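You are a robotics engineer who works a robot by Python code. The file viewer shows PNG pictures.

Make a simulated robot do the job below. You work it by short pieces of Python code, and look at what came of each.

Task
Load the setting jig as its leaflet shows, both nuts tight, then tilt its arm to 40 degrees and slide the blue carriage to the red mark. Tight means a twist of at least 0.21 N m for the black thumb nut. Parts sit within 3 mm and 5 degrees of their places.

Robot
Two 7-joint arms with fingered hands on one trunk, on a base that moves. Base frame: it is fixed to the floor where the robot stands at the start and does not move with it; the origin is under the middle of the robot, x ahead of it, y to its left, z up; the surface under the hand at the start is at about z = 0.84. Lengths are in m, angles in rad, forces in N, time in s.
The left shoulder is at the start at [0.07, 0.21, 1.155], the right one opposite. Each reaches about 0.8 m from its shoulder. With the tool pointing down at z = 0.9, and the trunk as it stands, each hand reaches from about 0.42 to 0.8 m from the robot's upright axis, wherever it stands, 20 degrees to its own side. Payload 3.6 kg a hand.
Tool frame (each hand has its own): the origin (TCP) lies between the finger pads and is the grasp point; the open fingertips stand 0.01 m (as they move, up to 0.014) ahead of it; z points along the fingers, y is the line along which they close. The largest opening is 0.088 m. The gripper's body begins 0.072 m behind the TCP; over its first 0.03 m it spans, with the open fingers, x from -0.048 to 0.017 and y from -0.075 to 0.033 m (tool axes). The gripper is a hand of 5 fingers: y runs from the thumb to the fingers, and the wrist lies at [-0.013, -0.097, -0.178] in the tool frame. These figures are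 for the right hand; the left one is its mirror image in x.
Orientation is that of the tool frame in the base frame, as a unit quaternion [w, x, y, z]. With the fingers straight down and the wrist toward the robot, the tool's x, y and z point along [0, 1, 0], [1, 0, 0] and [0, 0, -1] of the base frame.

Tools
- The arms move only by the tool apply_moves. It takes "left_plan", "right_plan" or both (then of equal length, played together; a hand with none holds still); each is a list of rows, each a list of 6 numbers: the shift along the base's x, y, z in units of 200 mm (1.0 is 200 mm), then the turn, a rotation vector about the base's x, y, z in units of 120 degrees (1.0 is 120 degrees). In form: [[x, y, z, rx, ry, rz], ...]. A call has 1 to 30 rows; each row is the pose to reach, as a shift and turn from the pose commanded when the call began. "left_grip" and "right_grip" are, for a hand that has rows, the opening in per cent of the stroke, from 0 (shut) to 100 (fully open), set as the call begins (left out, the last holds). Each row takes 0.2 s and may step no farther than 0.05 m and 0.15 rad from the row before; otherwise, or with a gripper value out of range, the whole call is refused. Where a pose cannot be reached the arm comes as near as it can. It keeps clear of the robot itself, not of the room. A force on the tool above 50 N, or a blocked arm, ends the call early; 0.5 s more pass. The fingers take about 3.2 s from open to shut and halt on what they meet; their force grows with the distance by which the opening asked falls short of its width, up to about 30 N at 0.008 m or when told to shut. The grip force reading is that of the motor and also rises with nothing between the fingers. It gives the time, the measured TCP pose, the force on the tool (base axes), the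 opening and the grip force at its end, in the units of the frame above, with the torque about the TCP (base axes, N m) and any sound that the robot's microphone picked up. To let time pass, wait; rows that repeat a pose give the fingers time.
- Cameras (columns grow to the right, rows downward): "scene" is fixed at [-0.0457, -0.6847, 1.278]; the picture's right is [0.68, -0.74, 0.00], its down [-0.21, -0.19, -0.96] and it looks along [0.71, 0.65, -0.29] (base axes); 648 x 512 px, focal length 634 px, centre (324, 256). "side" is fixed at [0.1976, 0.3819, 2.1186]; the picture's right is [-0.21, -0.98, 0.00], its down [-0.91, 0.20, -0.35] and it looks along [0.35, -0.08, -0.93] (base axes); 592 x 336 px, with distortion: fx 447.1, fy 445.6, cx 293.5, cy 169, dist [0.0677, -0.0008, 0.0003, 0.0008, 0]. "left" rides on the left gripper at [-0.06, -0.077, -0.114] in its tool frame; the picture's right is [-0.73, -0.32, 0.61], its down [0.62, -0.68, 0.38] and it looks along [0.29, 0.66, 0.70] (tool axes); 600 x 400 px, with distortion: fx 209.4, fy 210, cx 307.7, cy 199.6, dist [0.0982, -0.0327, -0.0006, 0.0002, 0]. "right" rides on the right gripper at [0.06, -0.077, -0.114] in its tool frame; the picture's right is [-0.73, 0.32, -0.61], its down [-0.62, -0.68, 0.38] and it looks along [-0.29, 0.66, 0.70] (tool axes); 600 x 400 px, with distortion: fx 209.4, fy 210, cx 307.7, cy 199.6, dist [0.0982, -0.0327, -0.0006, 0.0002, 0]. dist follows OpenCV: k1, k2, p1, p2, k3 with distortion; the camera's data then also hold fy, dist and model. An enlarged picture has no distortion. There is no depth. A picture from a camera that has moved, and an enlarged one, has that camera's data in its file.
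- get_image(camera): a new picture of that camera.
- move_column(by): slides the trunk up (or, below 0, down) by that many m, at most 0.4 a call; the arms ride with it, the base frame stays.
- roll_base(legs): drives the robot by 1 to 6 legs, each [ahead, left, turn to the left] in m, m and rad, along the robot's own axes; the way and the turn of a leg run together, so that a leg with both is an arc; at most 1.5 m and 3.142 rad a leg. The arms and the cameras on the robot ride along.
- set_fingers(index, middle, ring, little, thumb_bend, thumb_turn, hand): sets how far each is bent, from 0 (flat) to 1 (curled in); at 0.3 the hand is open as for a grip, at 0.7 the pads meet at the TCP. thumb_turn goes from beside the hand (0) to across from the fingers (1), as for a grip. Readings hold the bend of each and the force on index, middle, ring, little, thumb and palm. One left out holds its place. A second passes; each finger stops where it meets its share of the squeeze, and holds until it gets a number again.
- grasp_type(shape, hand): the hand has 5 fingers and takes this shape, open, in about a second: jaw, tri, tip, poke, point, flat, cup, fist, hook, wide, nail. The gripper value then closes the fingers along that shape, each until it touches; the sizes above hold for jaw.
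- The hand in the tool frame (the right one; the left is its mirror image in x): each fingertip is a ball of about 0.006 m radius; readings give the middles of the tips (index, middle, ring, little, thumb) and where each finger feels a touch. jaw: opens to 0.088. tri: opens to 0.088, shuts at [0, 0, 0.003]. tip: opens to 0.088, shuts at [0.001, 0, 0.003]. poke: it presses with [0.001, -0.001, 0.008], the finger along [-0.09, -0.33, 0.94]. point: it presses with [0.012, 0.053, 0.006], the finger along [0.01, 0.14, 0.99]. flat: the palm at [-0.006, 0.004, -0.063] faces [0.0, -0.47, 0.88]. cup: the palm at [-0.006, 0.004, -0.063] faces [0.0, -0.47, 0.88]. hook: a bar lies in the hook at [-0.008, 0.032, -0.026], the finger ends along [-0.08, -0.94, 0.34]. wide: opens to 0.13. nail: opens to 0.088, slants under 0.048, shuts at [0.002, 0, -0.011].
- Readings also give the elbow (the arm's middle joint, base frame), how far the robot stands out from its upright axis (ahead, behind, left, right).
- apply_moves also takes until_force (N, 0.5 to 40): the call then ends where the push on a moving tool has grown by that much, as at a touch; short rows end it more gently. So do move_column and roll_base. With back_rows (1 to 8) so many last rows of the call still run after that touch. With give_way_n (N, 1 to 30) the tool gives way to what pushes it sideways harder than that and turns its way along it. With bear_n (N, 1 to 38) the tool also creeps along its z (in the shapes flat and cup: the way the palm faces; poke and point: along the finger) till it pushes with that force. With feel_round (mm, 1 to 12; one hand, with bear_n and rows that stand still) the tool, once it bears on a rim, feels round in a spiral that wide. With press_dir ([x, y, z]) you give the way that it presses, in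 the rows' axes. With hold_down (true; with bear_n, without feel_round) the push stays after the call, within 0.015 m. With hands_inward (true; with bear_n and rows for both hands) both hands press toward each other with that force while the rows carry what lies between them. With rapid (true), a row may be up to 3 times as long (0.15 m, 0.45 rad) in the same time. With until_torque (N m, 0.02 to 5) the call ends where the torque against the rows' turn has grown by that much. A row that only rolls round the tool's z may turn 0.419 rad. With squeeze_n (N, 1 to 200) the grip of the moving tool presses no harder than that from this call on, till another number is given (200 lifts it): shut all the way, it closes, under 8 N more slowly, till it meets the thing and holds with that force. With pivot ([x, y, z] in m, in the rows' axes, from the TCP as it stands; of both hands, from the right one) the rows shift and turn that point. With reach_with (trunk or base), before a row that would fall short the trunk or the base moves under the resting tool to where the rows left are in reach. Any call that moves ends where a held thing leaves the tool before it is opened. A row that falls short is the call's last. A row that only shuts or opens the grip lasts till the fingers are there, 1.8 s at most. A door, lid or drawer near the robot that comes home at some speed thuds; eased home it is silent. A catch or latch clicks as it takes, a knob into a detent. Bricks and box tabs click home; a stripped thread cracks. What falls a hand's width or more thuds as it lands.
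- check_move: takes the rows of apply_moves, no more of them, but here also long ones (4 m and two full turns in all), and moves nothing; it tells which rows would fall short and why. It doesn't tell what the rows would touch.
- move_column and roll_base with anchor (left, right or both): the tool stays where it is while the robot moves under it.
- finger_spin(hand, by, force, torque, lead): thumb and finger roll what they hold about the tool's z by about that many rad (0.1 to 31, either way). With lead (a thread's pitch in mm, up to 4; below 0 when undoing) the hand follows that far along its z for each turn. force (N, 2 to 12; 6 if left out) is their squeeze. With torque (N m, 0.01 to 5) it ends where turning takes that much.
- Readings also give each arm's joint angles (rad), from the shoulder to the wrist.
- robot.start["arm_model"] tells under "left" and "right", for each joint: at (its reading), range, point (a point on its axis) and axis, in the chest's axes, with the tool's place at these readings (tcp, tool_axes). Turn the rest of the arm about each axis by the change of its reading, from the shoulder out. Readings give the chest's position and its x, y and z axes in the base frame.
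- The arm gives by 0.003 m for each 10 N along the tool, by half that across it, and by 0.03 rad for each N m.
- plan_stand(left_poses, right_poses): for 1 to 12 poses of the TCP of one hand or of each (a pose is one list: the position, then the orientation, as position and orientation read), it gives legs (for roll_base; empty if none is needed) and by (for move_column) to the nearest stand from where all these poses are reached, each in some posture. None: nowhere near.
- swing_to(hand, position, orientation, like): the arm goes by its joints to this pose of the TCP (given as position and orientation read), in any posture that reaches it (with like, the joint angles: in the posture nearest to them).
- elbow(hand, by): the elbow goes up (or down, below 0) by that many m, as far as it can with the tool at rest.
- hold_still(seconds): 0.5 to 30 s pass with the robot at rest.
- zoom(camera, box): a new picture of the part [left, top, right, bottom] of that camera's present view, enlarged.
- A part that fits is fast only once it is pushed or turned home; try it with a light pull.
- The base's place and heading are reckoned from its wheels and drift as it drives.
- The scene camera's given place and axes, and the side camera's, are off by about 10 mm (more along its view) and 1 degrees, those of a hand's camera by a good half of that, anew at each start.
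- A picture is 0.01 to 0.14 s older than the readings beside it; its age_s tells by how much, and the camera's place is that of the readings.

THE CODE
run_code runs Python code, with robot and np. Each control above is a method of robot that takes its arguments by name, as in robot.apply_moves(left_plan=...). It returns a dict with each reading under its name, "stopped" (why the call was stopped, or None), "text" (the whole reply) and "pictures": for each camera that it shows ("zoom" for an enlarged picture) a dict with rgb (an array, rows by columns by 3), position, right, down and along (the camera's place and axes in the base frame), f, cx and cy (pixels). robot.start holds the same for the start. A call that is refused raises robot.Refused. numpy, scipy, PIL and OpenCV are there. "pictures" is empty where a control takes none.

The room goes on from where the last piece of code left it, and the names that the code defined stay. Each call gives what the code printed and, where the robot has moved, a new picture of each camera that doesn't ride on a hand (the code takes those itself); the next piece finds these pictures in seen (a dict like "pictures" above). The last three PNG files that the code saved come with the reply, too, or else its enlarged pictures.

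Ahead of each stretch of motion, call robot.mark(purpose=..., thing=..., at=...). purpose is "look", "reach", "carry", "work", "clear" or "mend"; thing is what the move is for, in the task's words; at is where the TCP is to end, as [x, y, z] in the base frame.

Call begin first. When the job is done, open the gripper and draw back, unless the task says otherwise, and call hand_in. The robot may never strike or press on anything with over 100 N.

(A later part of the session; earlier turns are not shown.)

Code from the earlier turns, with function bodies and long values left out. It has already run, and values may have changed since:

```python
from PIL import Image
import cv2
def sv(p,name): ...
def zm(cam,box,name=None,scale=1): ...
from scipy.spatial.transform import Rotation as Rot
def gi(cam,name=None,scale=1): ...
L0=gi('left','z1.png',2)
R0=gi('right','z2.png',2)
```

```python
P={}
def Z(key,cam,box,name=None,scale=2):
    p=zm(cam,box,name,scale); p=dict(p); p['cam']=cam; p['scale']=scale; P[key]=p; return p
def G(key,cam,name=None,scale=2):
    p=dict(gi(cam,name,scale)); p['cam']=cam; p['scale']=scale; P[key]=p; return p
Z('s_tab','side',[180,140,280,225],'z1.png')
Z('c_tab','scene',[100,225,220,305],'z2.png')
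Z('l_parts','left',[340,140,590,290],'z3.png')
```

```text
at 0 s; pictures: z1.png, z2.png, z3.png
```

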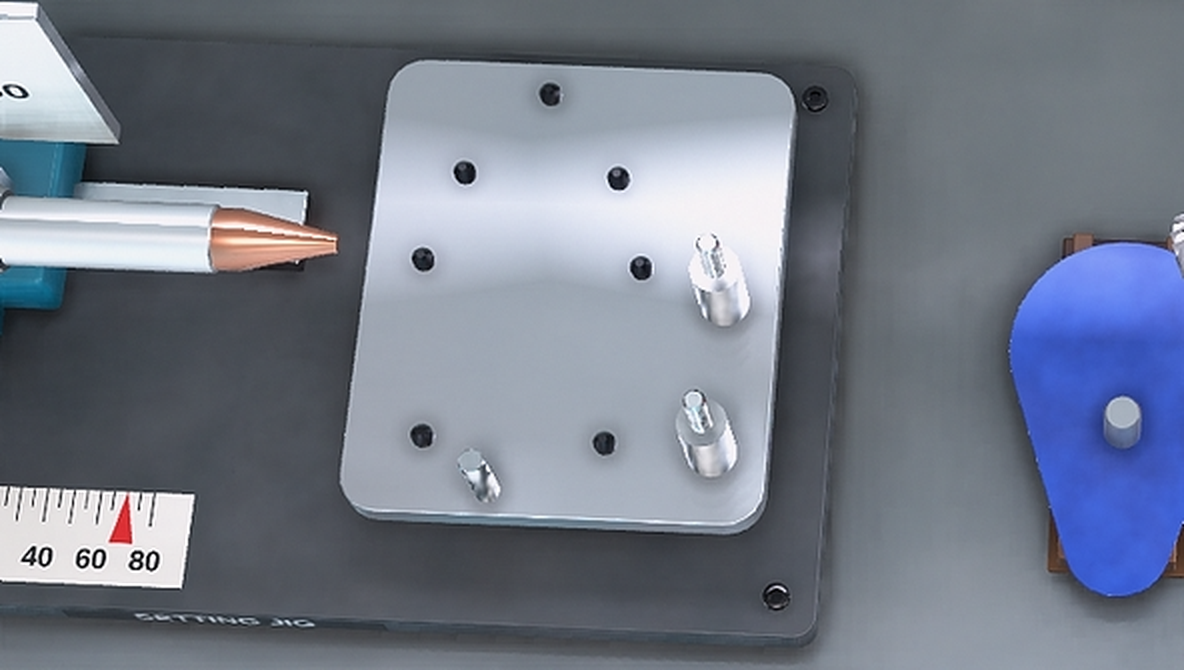

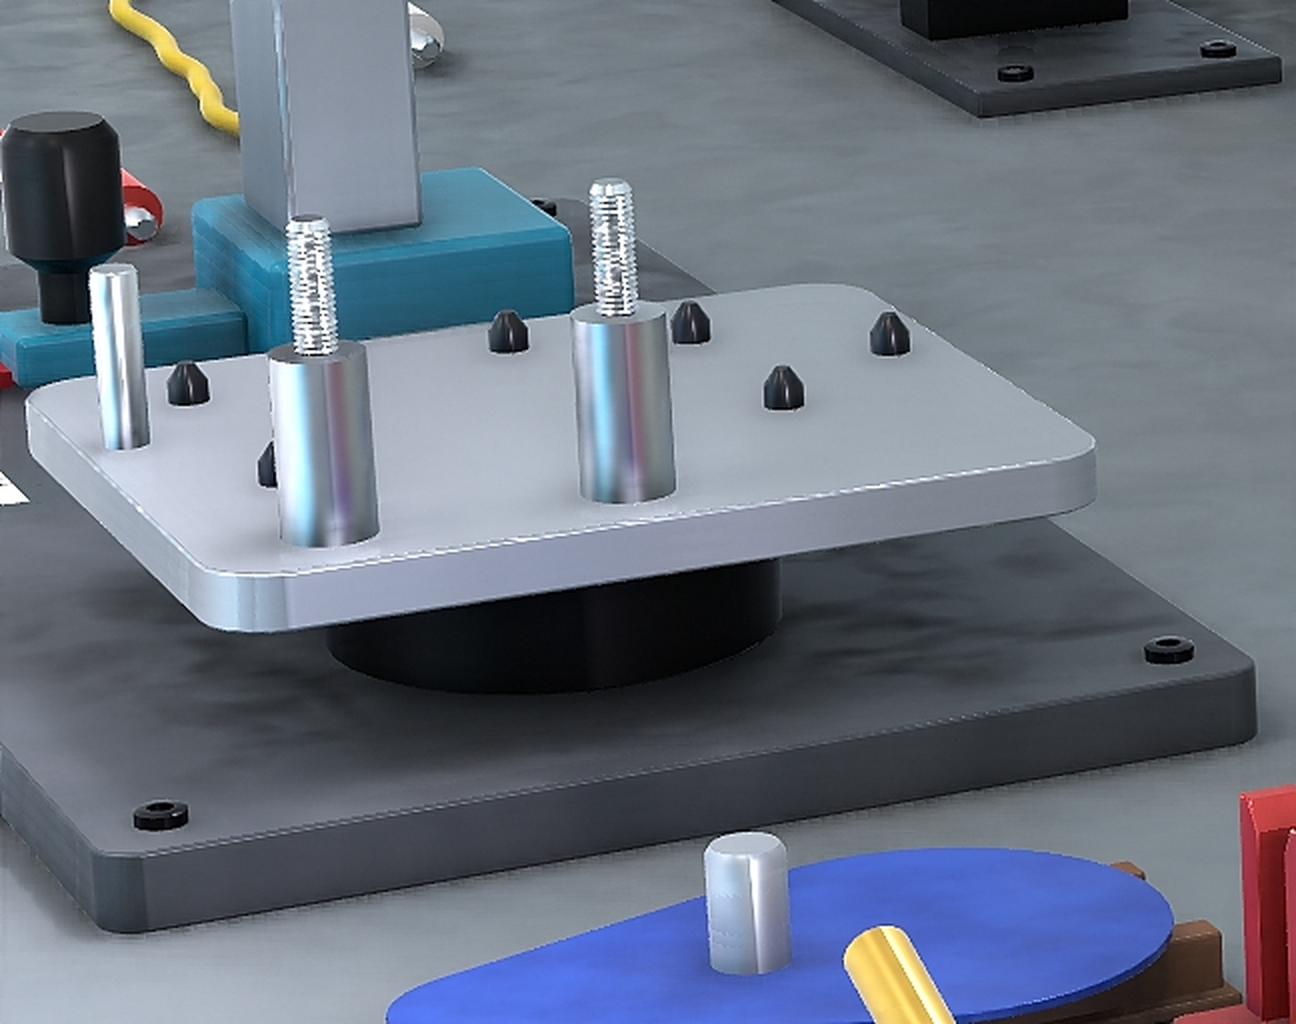

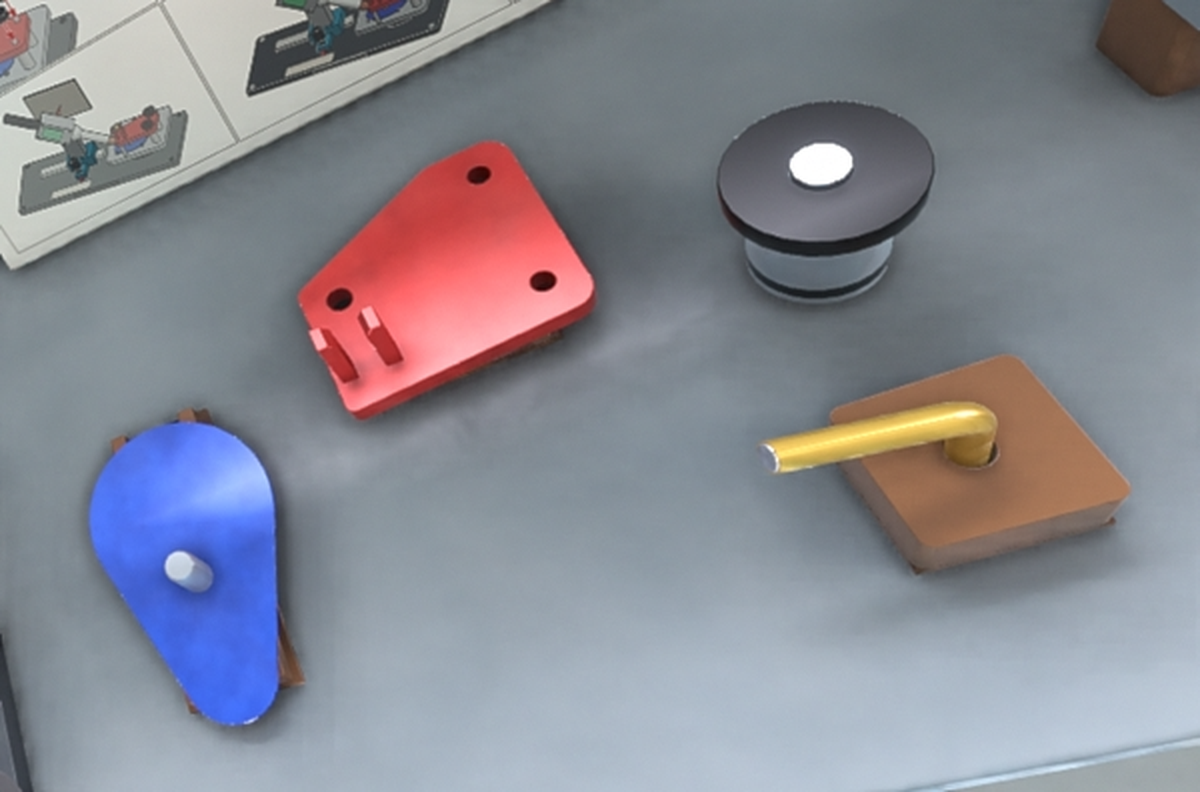

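```python
Z('s_parts','side',[270,140,420,230],'z1.png')
Z('c_parts','scene',[125,270,295,390],'z2.png')
Z('r_parts','right',[0,30,200,250],'z3.png')
```

```text
at 0 s; pictures: z1.png, z2.png, z3.png
```

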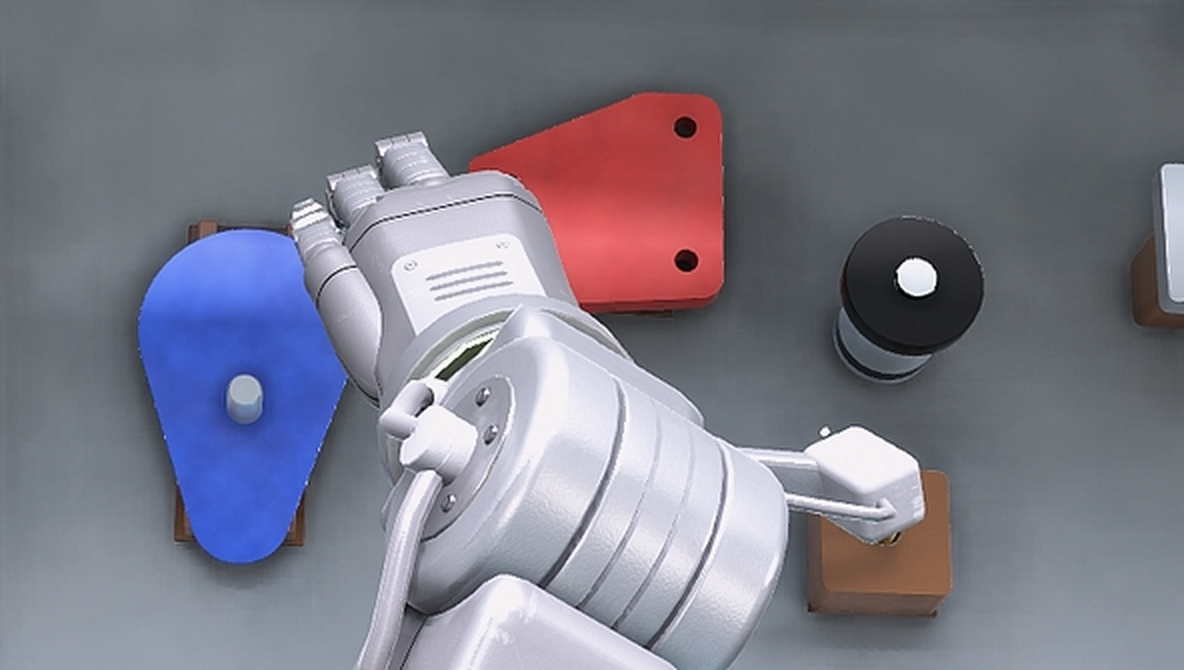

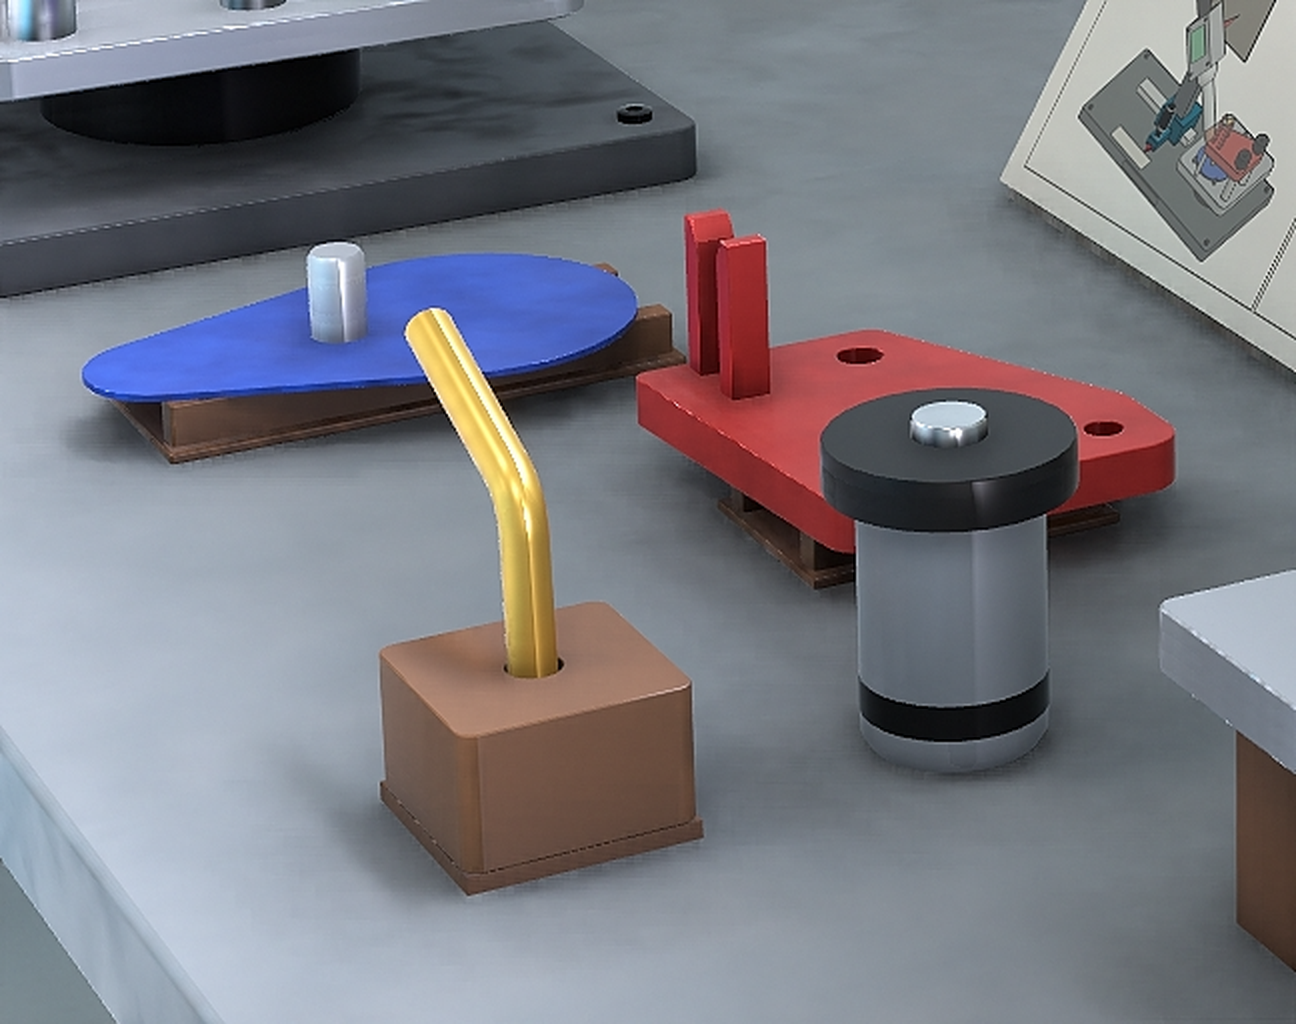

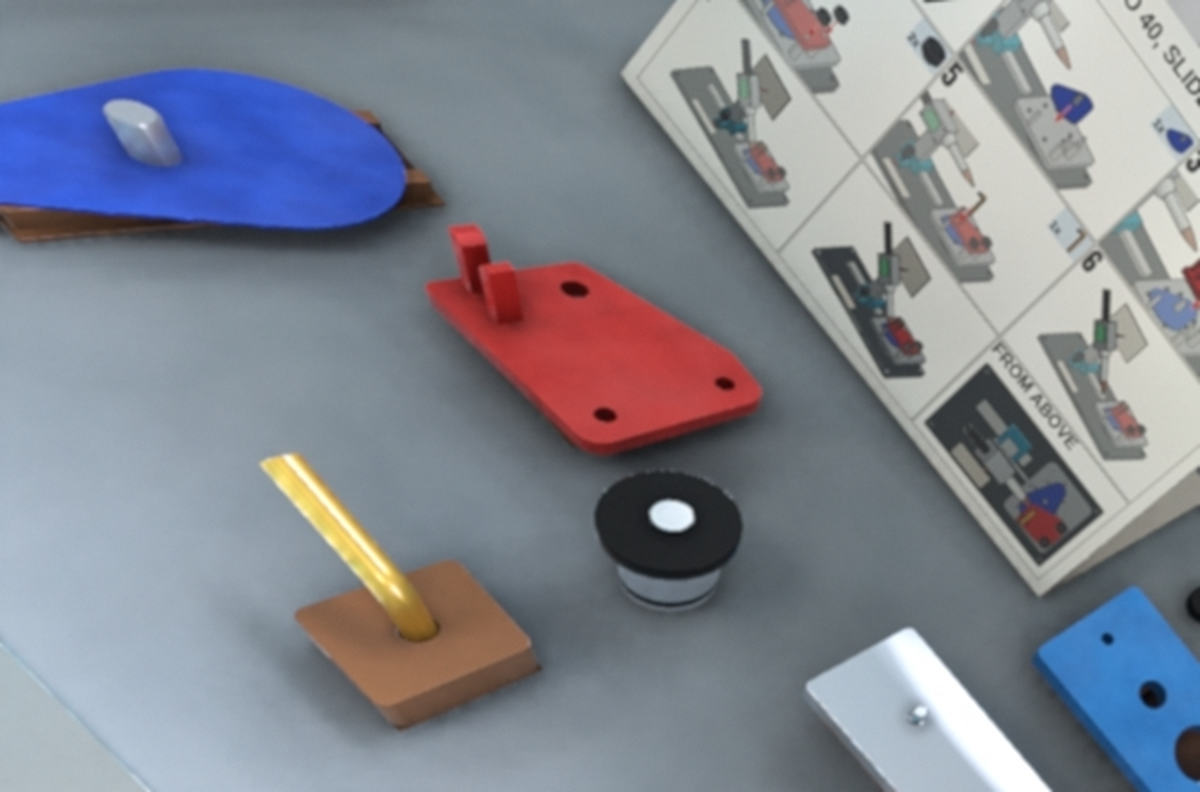

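```python
Z('s_nuts','side',[400,70,560,230],'z1.png')
Z('c_nuts','scene',[230,320,580,450],'z2.png')
Z('r_nuts','right',[110,175,340,340],'z3.png')
```

```text
at 0 s; pictures: z1.png, z2.png, z3.png
```

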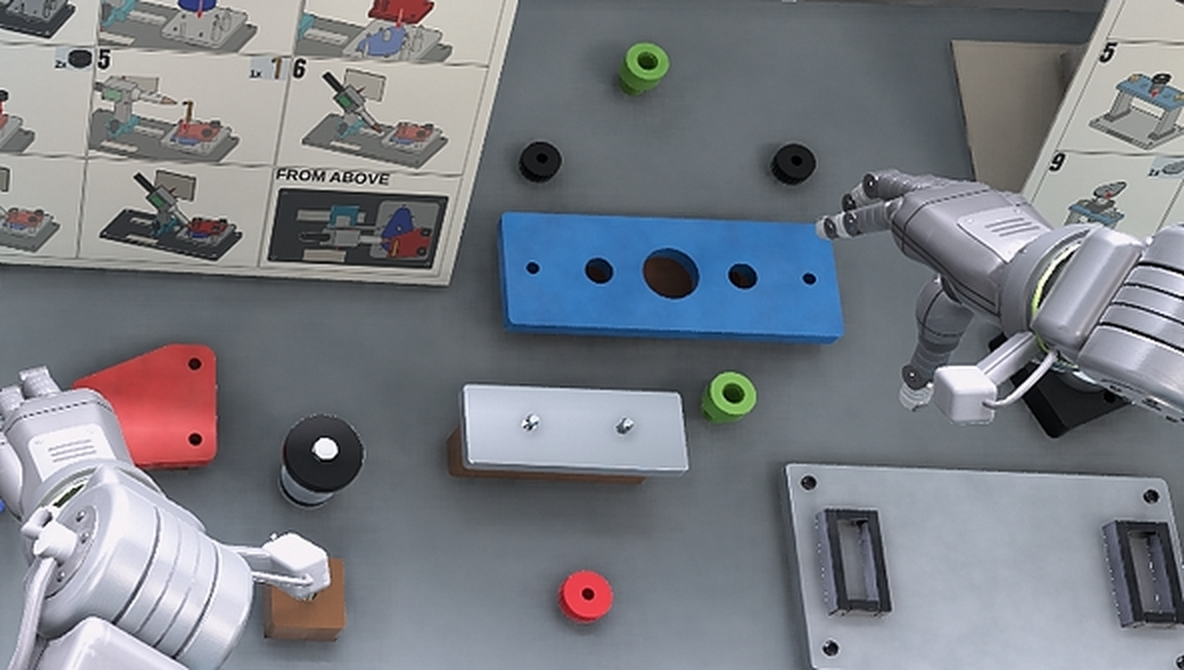

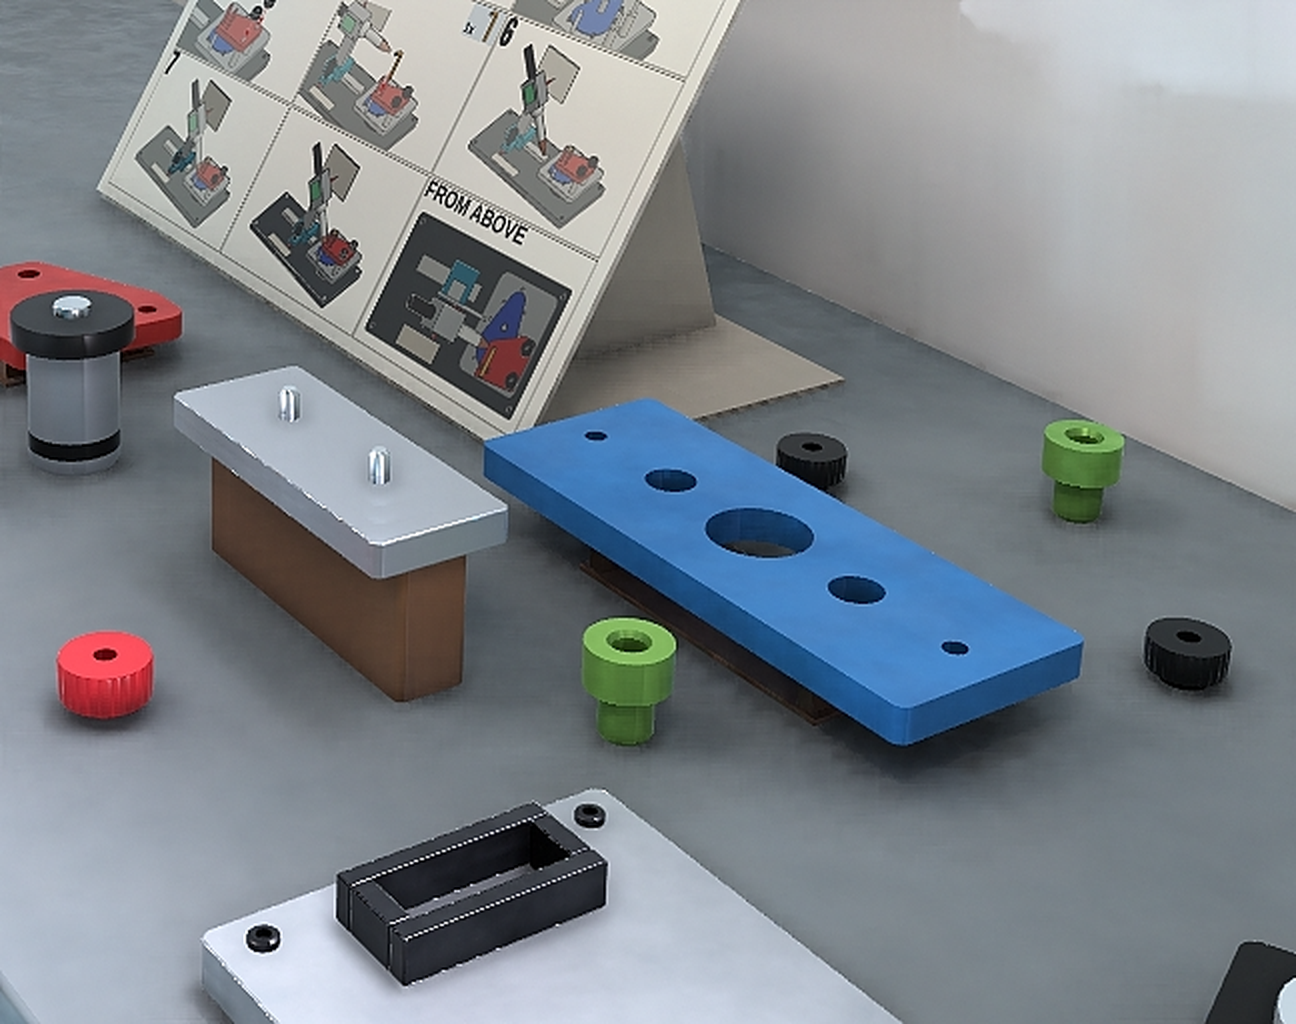

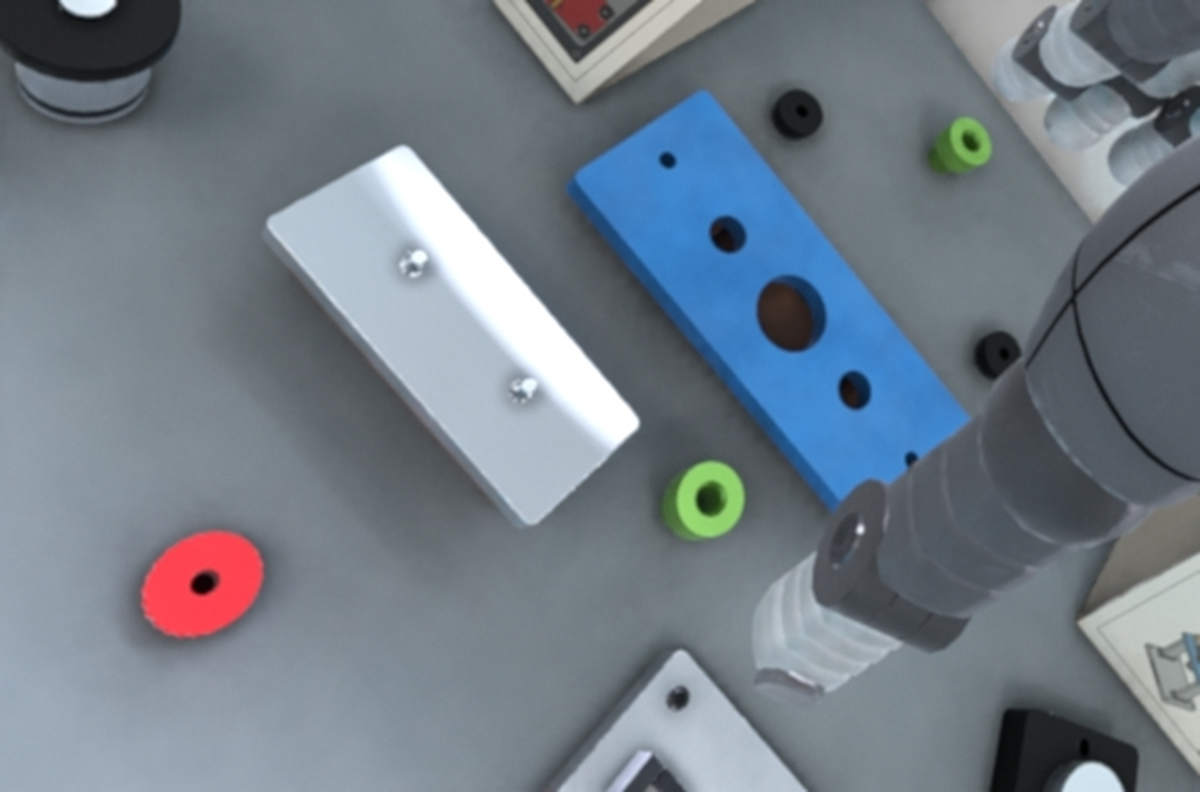

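```python
Z('l_nuts','left',[480,0,600,130],'z1.png')
Z('l_jig','left',[210,205,370,340],'z2.png')
Z('s_jig','side',[70,120,280,240],'z3.png')
```

```text
at 0 s; pictures: z1.png, z2.png, z3.png
```

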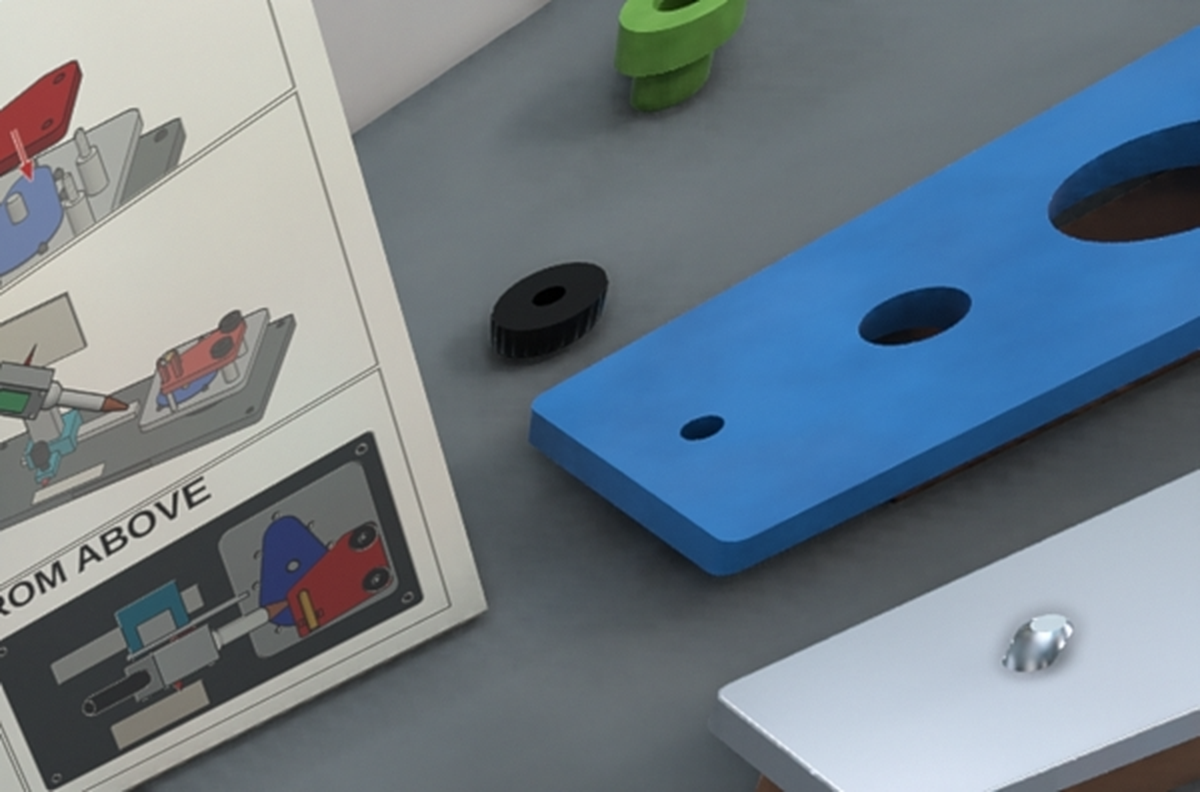

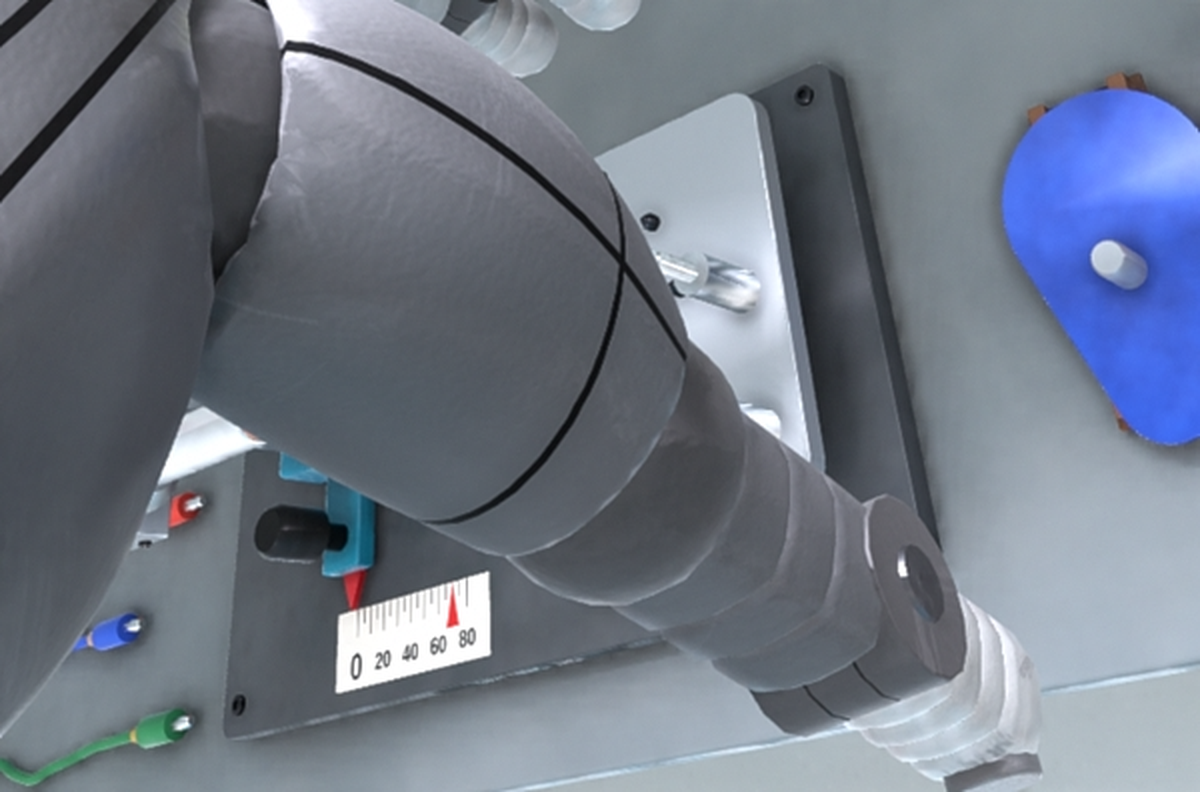

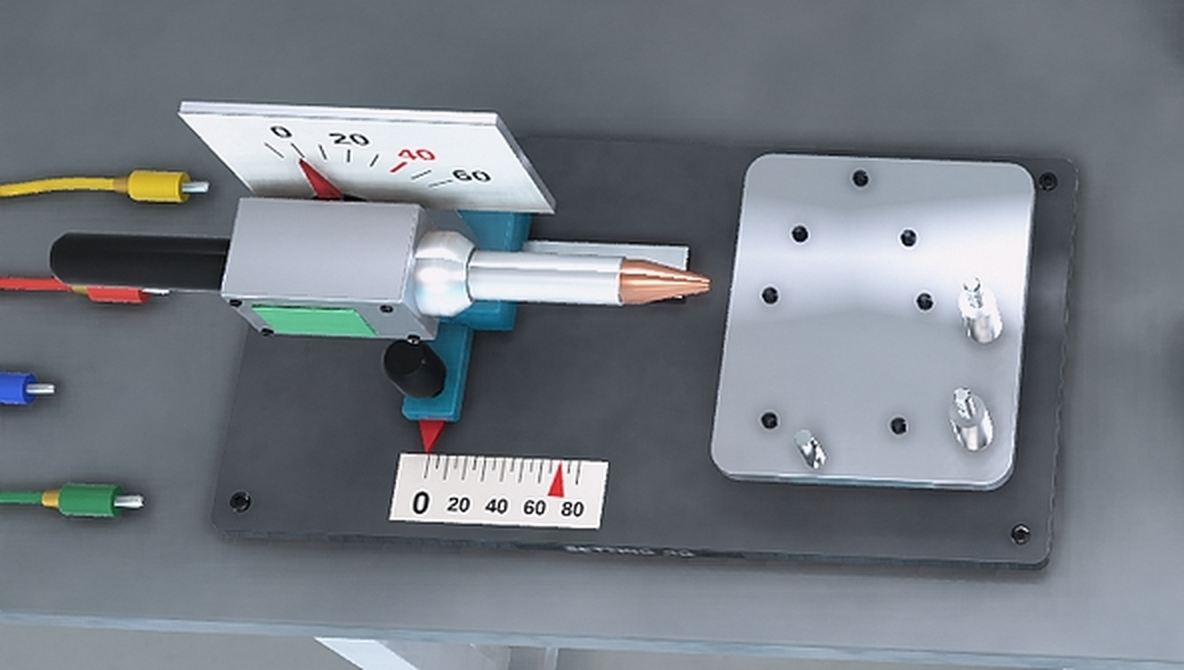

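```python
Z('c_jig','scene',[55,130,235,310])
from scipy.optimize import least_squares
OBS=[]  # (pic key, point name, u, v, sigma)
def add(key,d,sig=1.5):
    for n,(u,v) in d.items():
        OBS[:]=[o for o in OBS if not(o[0]==key and o[1]==n)]
        OBS.append((key,n,u,v,sig))
add('s_tab',dict(J_fr=(815,97),J_nr=(776,595),studF=(708,242),studN=(694,398),post=(469,461),knob=(1123,412),
   p_top=(548,89),p_lf=(462,167),p_rf=(616,173),p_lm=(420,254),p_ln=(419,432),tipcu=(337,244)))
add('c_tab',dict(J_fr=(1169,644),J_nr=(160,808),studF=(610,182),studN=(307,218),post=(113,268),knob=(745,843),
   p_top=(889,313),p_lf=(690,302),p_rf=(783,367),p_lm=(508,312),p_ln=(186,362),cknob=(58,121)))
add('l_parts',dict(knob=(180,566),hF=(479,175),hN=(543,281),hT=(340,299),cyl=(822,163),tubeend=(768,458)))
add('s_parts',dict(knob=(244,391),hF=(685,127),hN=(686,260),cyl=(917,276)))
add('c_parts',dict(knob=(335,250),hF=(1103,428),hT=(859,355),cyl=(948,414),J_fr=(634,109)))
add('r_parts',dict(knob=(130,112),hF=(724,383),hN=(604,414),hT=(574,289),cyl=(672,515),leafR=(1038,595),leafL=(621,74)))
add('s_nuts',dict(nut1=(542,158),nut2=(796,160),g1=(647,61),g2=(733,394),rnut=(588,594),b1=(532,268),b2=(599,270),b4=(742,276),b5=(809,278),s1=(808,482),s2=(831,648),leafR=(448,285)))
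add('c_nuts',dict(nut1=(812,446),nut2=(1189,636),g1=(1085,434),g2=(629,639),rnut=(105,654),b1=(596,436),b2=(671,480),b4=(857,589),b5=(955,648),s1=(590,812),s2=(263,934)))
add('r_nuts',dict(nut1=(801,110),nut2=(1004,353),g1=(971,141),g2=(711,498),rnut=(204,582),b1=(667,160),b2=(728,234),b4=(854,390),s1=(679,697),leafR=(577,101)))
add('l_nuts',dict(nut1=(549,295),b1=(702,427),b2=(915,316),leafR=(487,607)))
add('l_jig',dict(J_fr=(804,95),J_nl=(237,705),knob=(1108,258),sc_nl=(336,693),sc_nr=(491,655),sc_fr=(489,571),sc_fl=(339,614),p_rf=(647,218)))
add('s_jig',dict(J_nl=(239,501),sc_nl=(389,520),sc_nr=(601,528),sc_fr=(608,461),sc_fl=(400,453),cknob=(405,361)))
add('c_jig',dict(J_nl=(231,660),sc_nl=(258,708),sc_nr=(317,775),sc_fr=(407,763),tipcu=(534,381)))
CAMS=['scene','side','left','right']
OFF={c:np.zeros(6) for c in CAMS}
def campose(p,off=None):
    if off is None: off=OFF[p['cam']]
    Rm=np.array([p['right'],p['down'],p['along']]).T
    U,_,Vt=np.linalg.svd(Rm); Rm=U@Vt
    return np.array(p['position'])+Rm@off[:3], Rm@Rot.from_rotvec(off[3:]).as_matrix()
def proj(p,X,off=None):
    if isinstance(p,str): p=P[p]
    c,Rm=campose(p,off); x=(np.atleast_2d(X)-c)@Rm
    xn=x[:,:2]/x[:,2:3]
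    if 'dist' in p:
        k1,k2,p1,p2,k3=p['dist']; r2=(xn**2).sum(1); a,b=xn[:,0],xn[:,1]
        rad=1+k1*r2+k2*r2**2+k3*r2**3
        xn=np.stack([a*rad+2*p1*a*b+p2*(r2+2*a*a),b*rad+p1*(r2+2*b*b)+2*p2*a*b],1)
    uv=np.stack([xn[:,0]*p['f']+p['cx'],xn[:,1]*p.get('fy',p['f'])+p['cy']],1)*p['scale']
    return uv if np.ndim(X)>1 else uv[0]
def ray(p,u,v,off=None):
    if isinstance(p,str): p=P[p]
    c,Rm=campose(p,off); u=u/p['scale']; v=v/p['scale']
    if 'dist' in p:
        K=np.array([[p['f'],0,p['cx']],[0,p['fy'],p['cy']],[0,0,1]])
        xn=cv2.undistortPoints(np.array([[[u,v]]],float),K,np.array(p['dist']))[0,0]
    else: xn=[(u-p['cx'])/p['f'],(v-p['cy'])/p['f']]
    d=Rm@np.array([xn[0],xn[1],1]); return c,d/np.linalg.norm(d)
def onz(p,u,v,z):
    c,d=ray(p,u,v); return c+d*(z-c[2])/d[2]
def tri(*obs):
    A=np.zeros((3,3)); b=np.zeros(3)
    for k,u,v in obs:
        c,d=ray(k,u,v); M=np.eye(3)-np.outer(d,d); A+=M; b+=M@c
    return np.linalg.solve(A,b)
PT={}; KNOWN={}; EXTRA=[]
def BA(verbose=True):
    names=sorted({o[1] for o in OBS})
    names=[n for n in names if n in KNOWN or len({tuple(np.round(P[o[0]]['position'],2)) for o in OBS if o[1]==n})>1]
    obs=[o for o in OBS if o[1] in names]
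    X0=[KNOWN[n][0] if n in KNOWN else tri(*[(o[0],o[2],o[3]) for o in obs if o[1]==n]) for n in names]
    x0=np.concatenate([OFF[c] for c in CAMS]+X0)
    keys=sorted({o[0] for o in obs})
    grp={k:[o for o in obs if o[0]==k] for k in keys}
    def res(x):
        off={c:x[6*i:6*i+6] for i,c in enumerate(CAMS)}; X=x[24:].reshape(-1,3); r=[]
        for k in keys:
            g=grp[k]; p=P[k]
            uv=proj(p,X[[names.index(o[1]) for o in g]],off[p['cam']])
            r.append(((uv-np.array([[o[2],o[3]] for o in g]))/np.array([[o[4]] for o in g])).ravel())
        for c in CAMS:
            s=1 if c in('scene','side') else 0.55
            r.append(off[c]/(s*np.array([.007,.007,.012,.012,.012,.012])))
        for n,(v,s) in KNOWN.items():
            if n in names: r.append((X[names.index(n)]-v)/s)
        D=dict(zip(names,X))
        for f in EXTRA: r.append(np.atleast_1d(f(D)))
        return np.concatenate(r)
    s=least_squares(res,x0,loss='soft_l1',f_scale=2,x_scale=0.01)
    x=s.x
    for i,c in enumerate(CAMS): OFF[c]=x[6*i:6*i+6]
    cov=np.linalg.inv(s.jac.T@s.jac); sd=np.sqrt(np.diag(cov))
    for i,n in enumerate(names): PT[n]=x[24+3*i:27+3*i]
    if verbose:
        for i,c in enumerate(CAMS): print(c,OFF[c],sd[6*i:6*i+6])
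        for i,n in enumerate(names):
            e=[(o[0],np.round(proj(o[0],PT[n])-o[2:4],1).tolist()) for o in obs if o[1]==n]
            print(n,PT[n],sd[24+3*i:27+3*i],[a for a in e if np.abs(a[1]).max()>2.0])
    print('cost',s.cost,len(s.fun),len(x))
def lev(*ns,s=0.0005):
    return lambda D:np.array([D[n][2]-D[ns[0]][2] for n in ns[1:]])/s
EXTRA+= [lev('J_fr','J_nr','J_nl'),lev('nut1','nut2'),lev('g1','g2'),lev('hF','hN','hT'),lev('b1','b2','b4','b5'),lev('studF','studN'),lev('s1','s2')]
BA()
```

```text
scene [ 0.0011 -0.0021 -0.0086  0.01    0.0055 -0.0113] [0.0045 0.0046 0.0074 0.0022 0.0039 0.0021]
side [-0.0013  0.0016  0.0137  0.0036  0.0006  0.0074] [0.0048 0.0043 0.0081 0.0032 0.0034 0.0039]
left [-0.0024 -0.0018  0.0073  0.0051  0.0005 -0.0051] [0.0031 0.0029 0.0043 0.0039 0.0034 0.0032]
right [-0.0004  0.003  -0.0058  0.0016  0.0017 -0.0089] [0.0029 0.0032 0.0041 0.0041 0.0033 0.0036]
J_fr [0.7447 0.3698 0.8575] [0.0057 0.0046 0.006 ] []
J_nl [0.6606 0.8149 0.8576] [0.0062 0.0082 0.0061] []
J_nr [0.5536 0.4224 0.8576] [0.0047 0.0048 0.006 ] []
b1 [ 0.6745 -0.1711  0.8757] [0.0049 0.0036 0.0058] []
b2 [ 0.6618 -0.2172  0.8757] [0.0048 0.0038 0.0058] []
b4 [ 0.6346 -0.3167  0.8757] [0.0047 0.0043 0.0058] []
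b5 [ 0.6219 -0.3626  0.8757] [0.0047 0.0046 0.0058] []
cknob [0.6967 0.7066 0.9148] [0.0061 0.0072 0.0057] [('s_jig', [0.5, -3.5])]
cyl [0.5639 0.0261 0.9112] [0.0042 0.003  0.0055] []
g1 [ 0.8196 -0.3146  0.8744] [0.0059 0.0046 0.0058] []
g2 [ 0.551  -0.2772  0.8744] [0.0043 0.004  0.0058] []
hF [0.6608 0.0846 0.8642] [0.0048 0.0032 0.0059] []
hN [0.6054 0.0998 0.8643] [0.0045 0.0032 0.0059] []
hT [0.6518 0.161  0.8643] [0.0048 0.0034 0.0059] []
knob [0.5878 0.2844 0.8765] [0.0046 0.0039 0.0058] []
leafR [ 0.6876 -0.1199  0.8444] [0.005  0.0035 0.0061] []
nut1 [ 0.7675 -0.2176  0.8551] [0.0055 0.004  0.006 ] []
nut2 [ 0.723  -0.4035  0.8551] [0.0053 0.005  0.006 ] []
p_lf [0.7252 0.5026 0.9064] [0.0058 0.0055 0.0057] []
p_lm [0.6948 0.5231 0.9062] [0.0056 0.0056 0.0057] []
p_ln [0.6276 0.5339 0.9065] [0.0053 0.0056 0.0057] []
p_rf [0.7101 0.4473 0.9063] [0.0056 0.0051 0.0057] [('l_jig', [-2.9, 0.8])]
p_top [0.7491 0.4664 0.9064] [0.0059 0.0052 0.0057] []
post [0.6033 0.5151 0.9341] [0.0051 0.0054 0.0055] []
rnut [ 0.4384 -0.1336  0.8585] [0.0039 0.0032 0.0059] []
s1 [ 0.4813 -0.3137  0.8566] [0.0041 0.0042 0.0059] []
s2 [ 0.3664 -0.2823  0.8567] [0.0039 0.0039 0.0059] []
sc_fl [0.6691 0.7309 0.856 ] [0.006  0.0075 0.0064] []
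sc_fr [0.64   0.6257 0.8551] [0.0056 0.0065 0.0061] []
sc_nl [0.6343 0.7402 0.8561] [0.0058 0.0075 0.0062] []
sc_nr [0.6051 0.634  0.8558] [0.0054 0.0065 0.0061] []
studF [0.6544 0.4182 0.9599] [0.0051 0.0047 0.0053] []
studN [0.599  0.4334 0.96  ] [0.0049 0.0048 0.0053] []
tipcu [0.6569 0.5358 1.0216] [0.0053 0.0056 0.005 ] []
cost 17.62327806560942 235 126
at 0 s; pictures: 033_zoom.png
```

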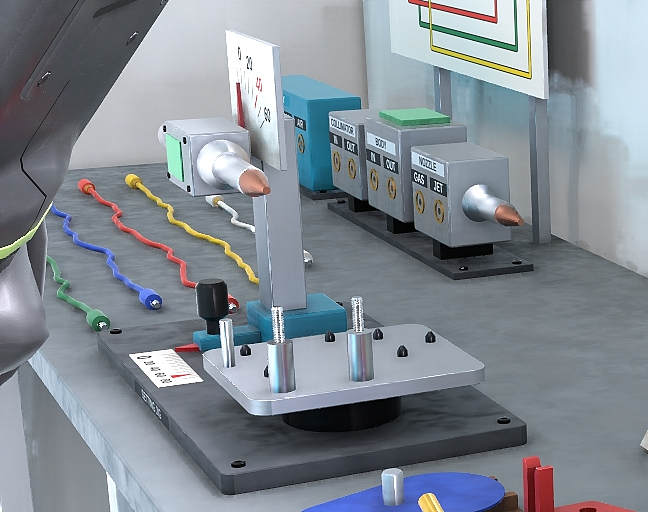

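```python
Z('c_nut2','scene',[520,388,582,436],'z1.png')
Z('l_red','left',[390,158,470,225],'z2.png')
Z('l_blue','left',[345,212,410,286],'z3.png')
d=PT['J_nl']-PT['J_nr']; TH=-np.arctan2(d[0],d[1]); print(np.degrees(TH))
U=np.array([np.cos(TH),np.sin(TH),0]); V=np.array([-np.sin(TH),np.cos(TH),0]); Zv=np.array([0,0,1.])
def uv(X): X=np.asarray(X); return np.stack([X@U,X@V,X[...,2]],-1)
def xy(u,v,z): return u*U+v*V+z*Zv
for n in PT: print(n,uv(PT[n]))
print('edge',uv(onz('s_jig',10,613,0.84)),uv(onz('s_jig',1100,662,0.84)))
S0=G('s0','side'); C0=G('c0','scene')
for q in [(340,330),(380,312),(420,307),(450,325)]: print('base',onz('s0',2*q[0],2*q[1],0.25))
for q in [(172,260),(362,268)]: print('leg',uv(onz('s0',2*q[0],2*q[1],0.0)))
```

```text
-15.249904114967773
J_fr [0.6212 0.5527 0.8575]
J_nl [0.423  0.96   0.8576]
J_nr [0.423  0.5531 0.8576]
b1 [0.6958 0.0123 0.8757]
b2 [ 0.6957 -0.0354  0.8757]
b4 [ 0.6956 -0.1386  0.8757]
b5 [ 0.6954 -0.1863  0.8757]
cknob [0.4863 0.865  0.9148]
cyl [0.5372 0.1735 0.9112]
g1 [ 0.8735 -0.0879  0.8744]
g2 [ 0.6045 -0.1225  0.8744]
hF [0.6153 0.2554 0.8642]
hN [0.5578 0.2556 0.8643]
hT [0.5865 0.3268 0.8643]
knob [0.4923 0.429  0.8765]
leafR [0.695  0.0652 0.8444]
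nut1 [ 0.7977 -0.0081  0.8551]
nut2 [ 0.8036 -0.1991  0.8551]
p_lf [0.5675 0.6757 0.9064]
p_lm [0.5328 0.6874 0.9062]
p_ln [0.465  0.6802 0.9065]
p_rf [0.5674 0.6183 0.9063]
p_top [0.6001 0.647  0.9064]
post [0.4466 0.6556 0.9341]
rnut [ 0.4581 -0.0136  0.8585]
s1 [ 0.5468 -0.176   0.8566]
s2 [ 0.4278 -0.176   0.8567]
sc_fl [0.4532 0.8811 0.856 ]
sc_fr [0.4529 0.7721 0.8551]
sc_nl [0.4172 0.8809 0.8561]
sc_nr [0.417  0.7708 0.8558]
studF [0.5213 0.5756 0.9599]
studN [0.4639 0.5757 0.96  ]
tipcu [0.4929 0.6897 1.0216]
edge [0.3633 1.0749 0.84  ] [0.3614 0.509  0.84  ]
base [0.2032 0.2016 0.25  ]
base [0.233  0.0315 0.25  ]
base [ 0.2176 -0.1266  0.25  ]
base [ 0.131  -0.2166  0.25  ]
leg [0.4226 1.0056 0.    ]
leg [0.422  0.1234 0.    ]
at 0 s; pictures: z1.png, z2.png, z3.png
```

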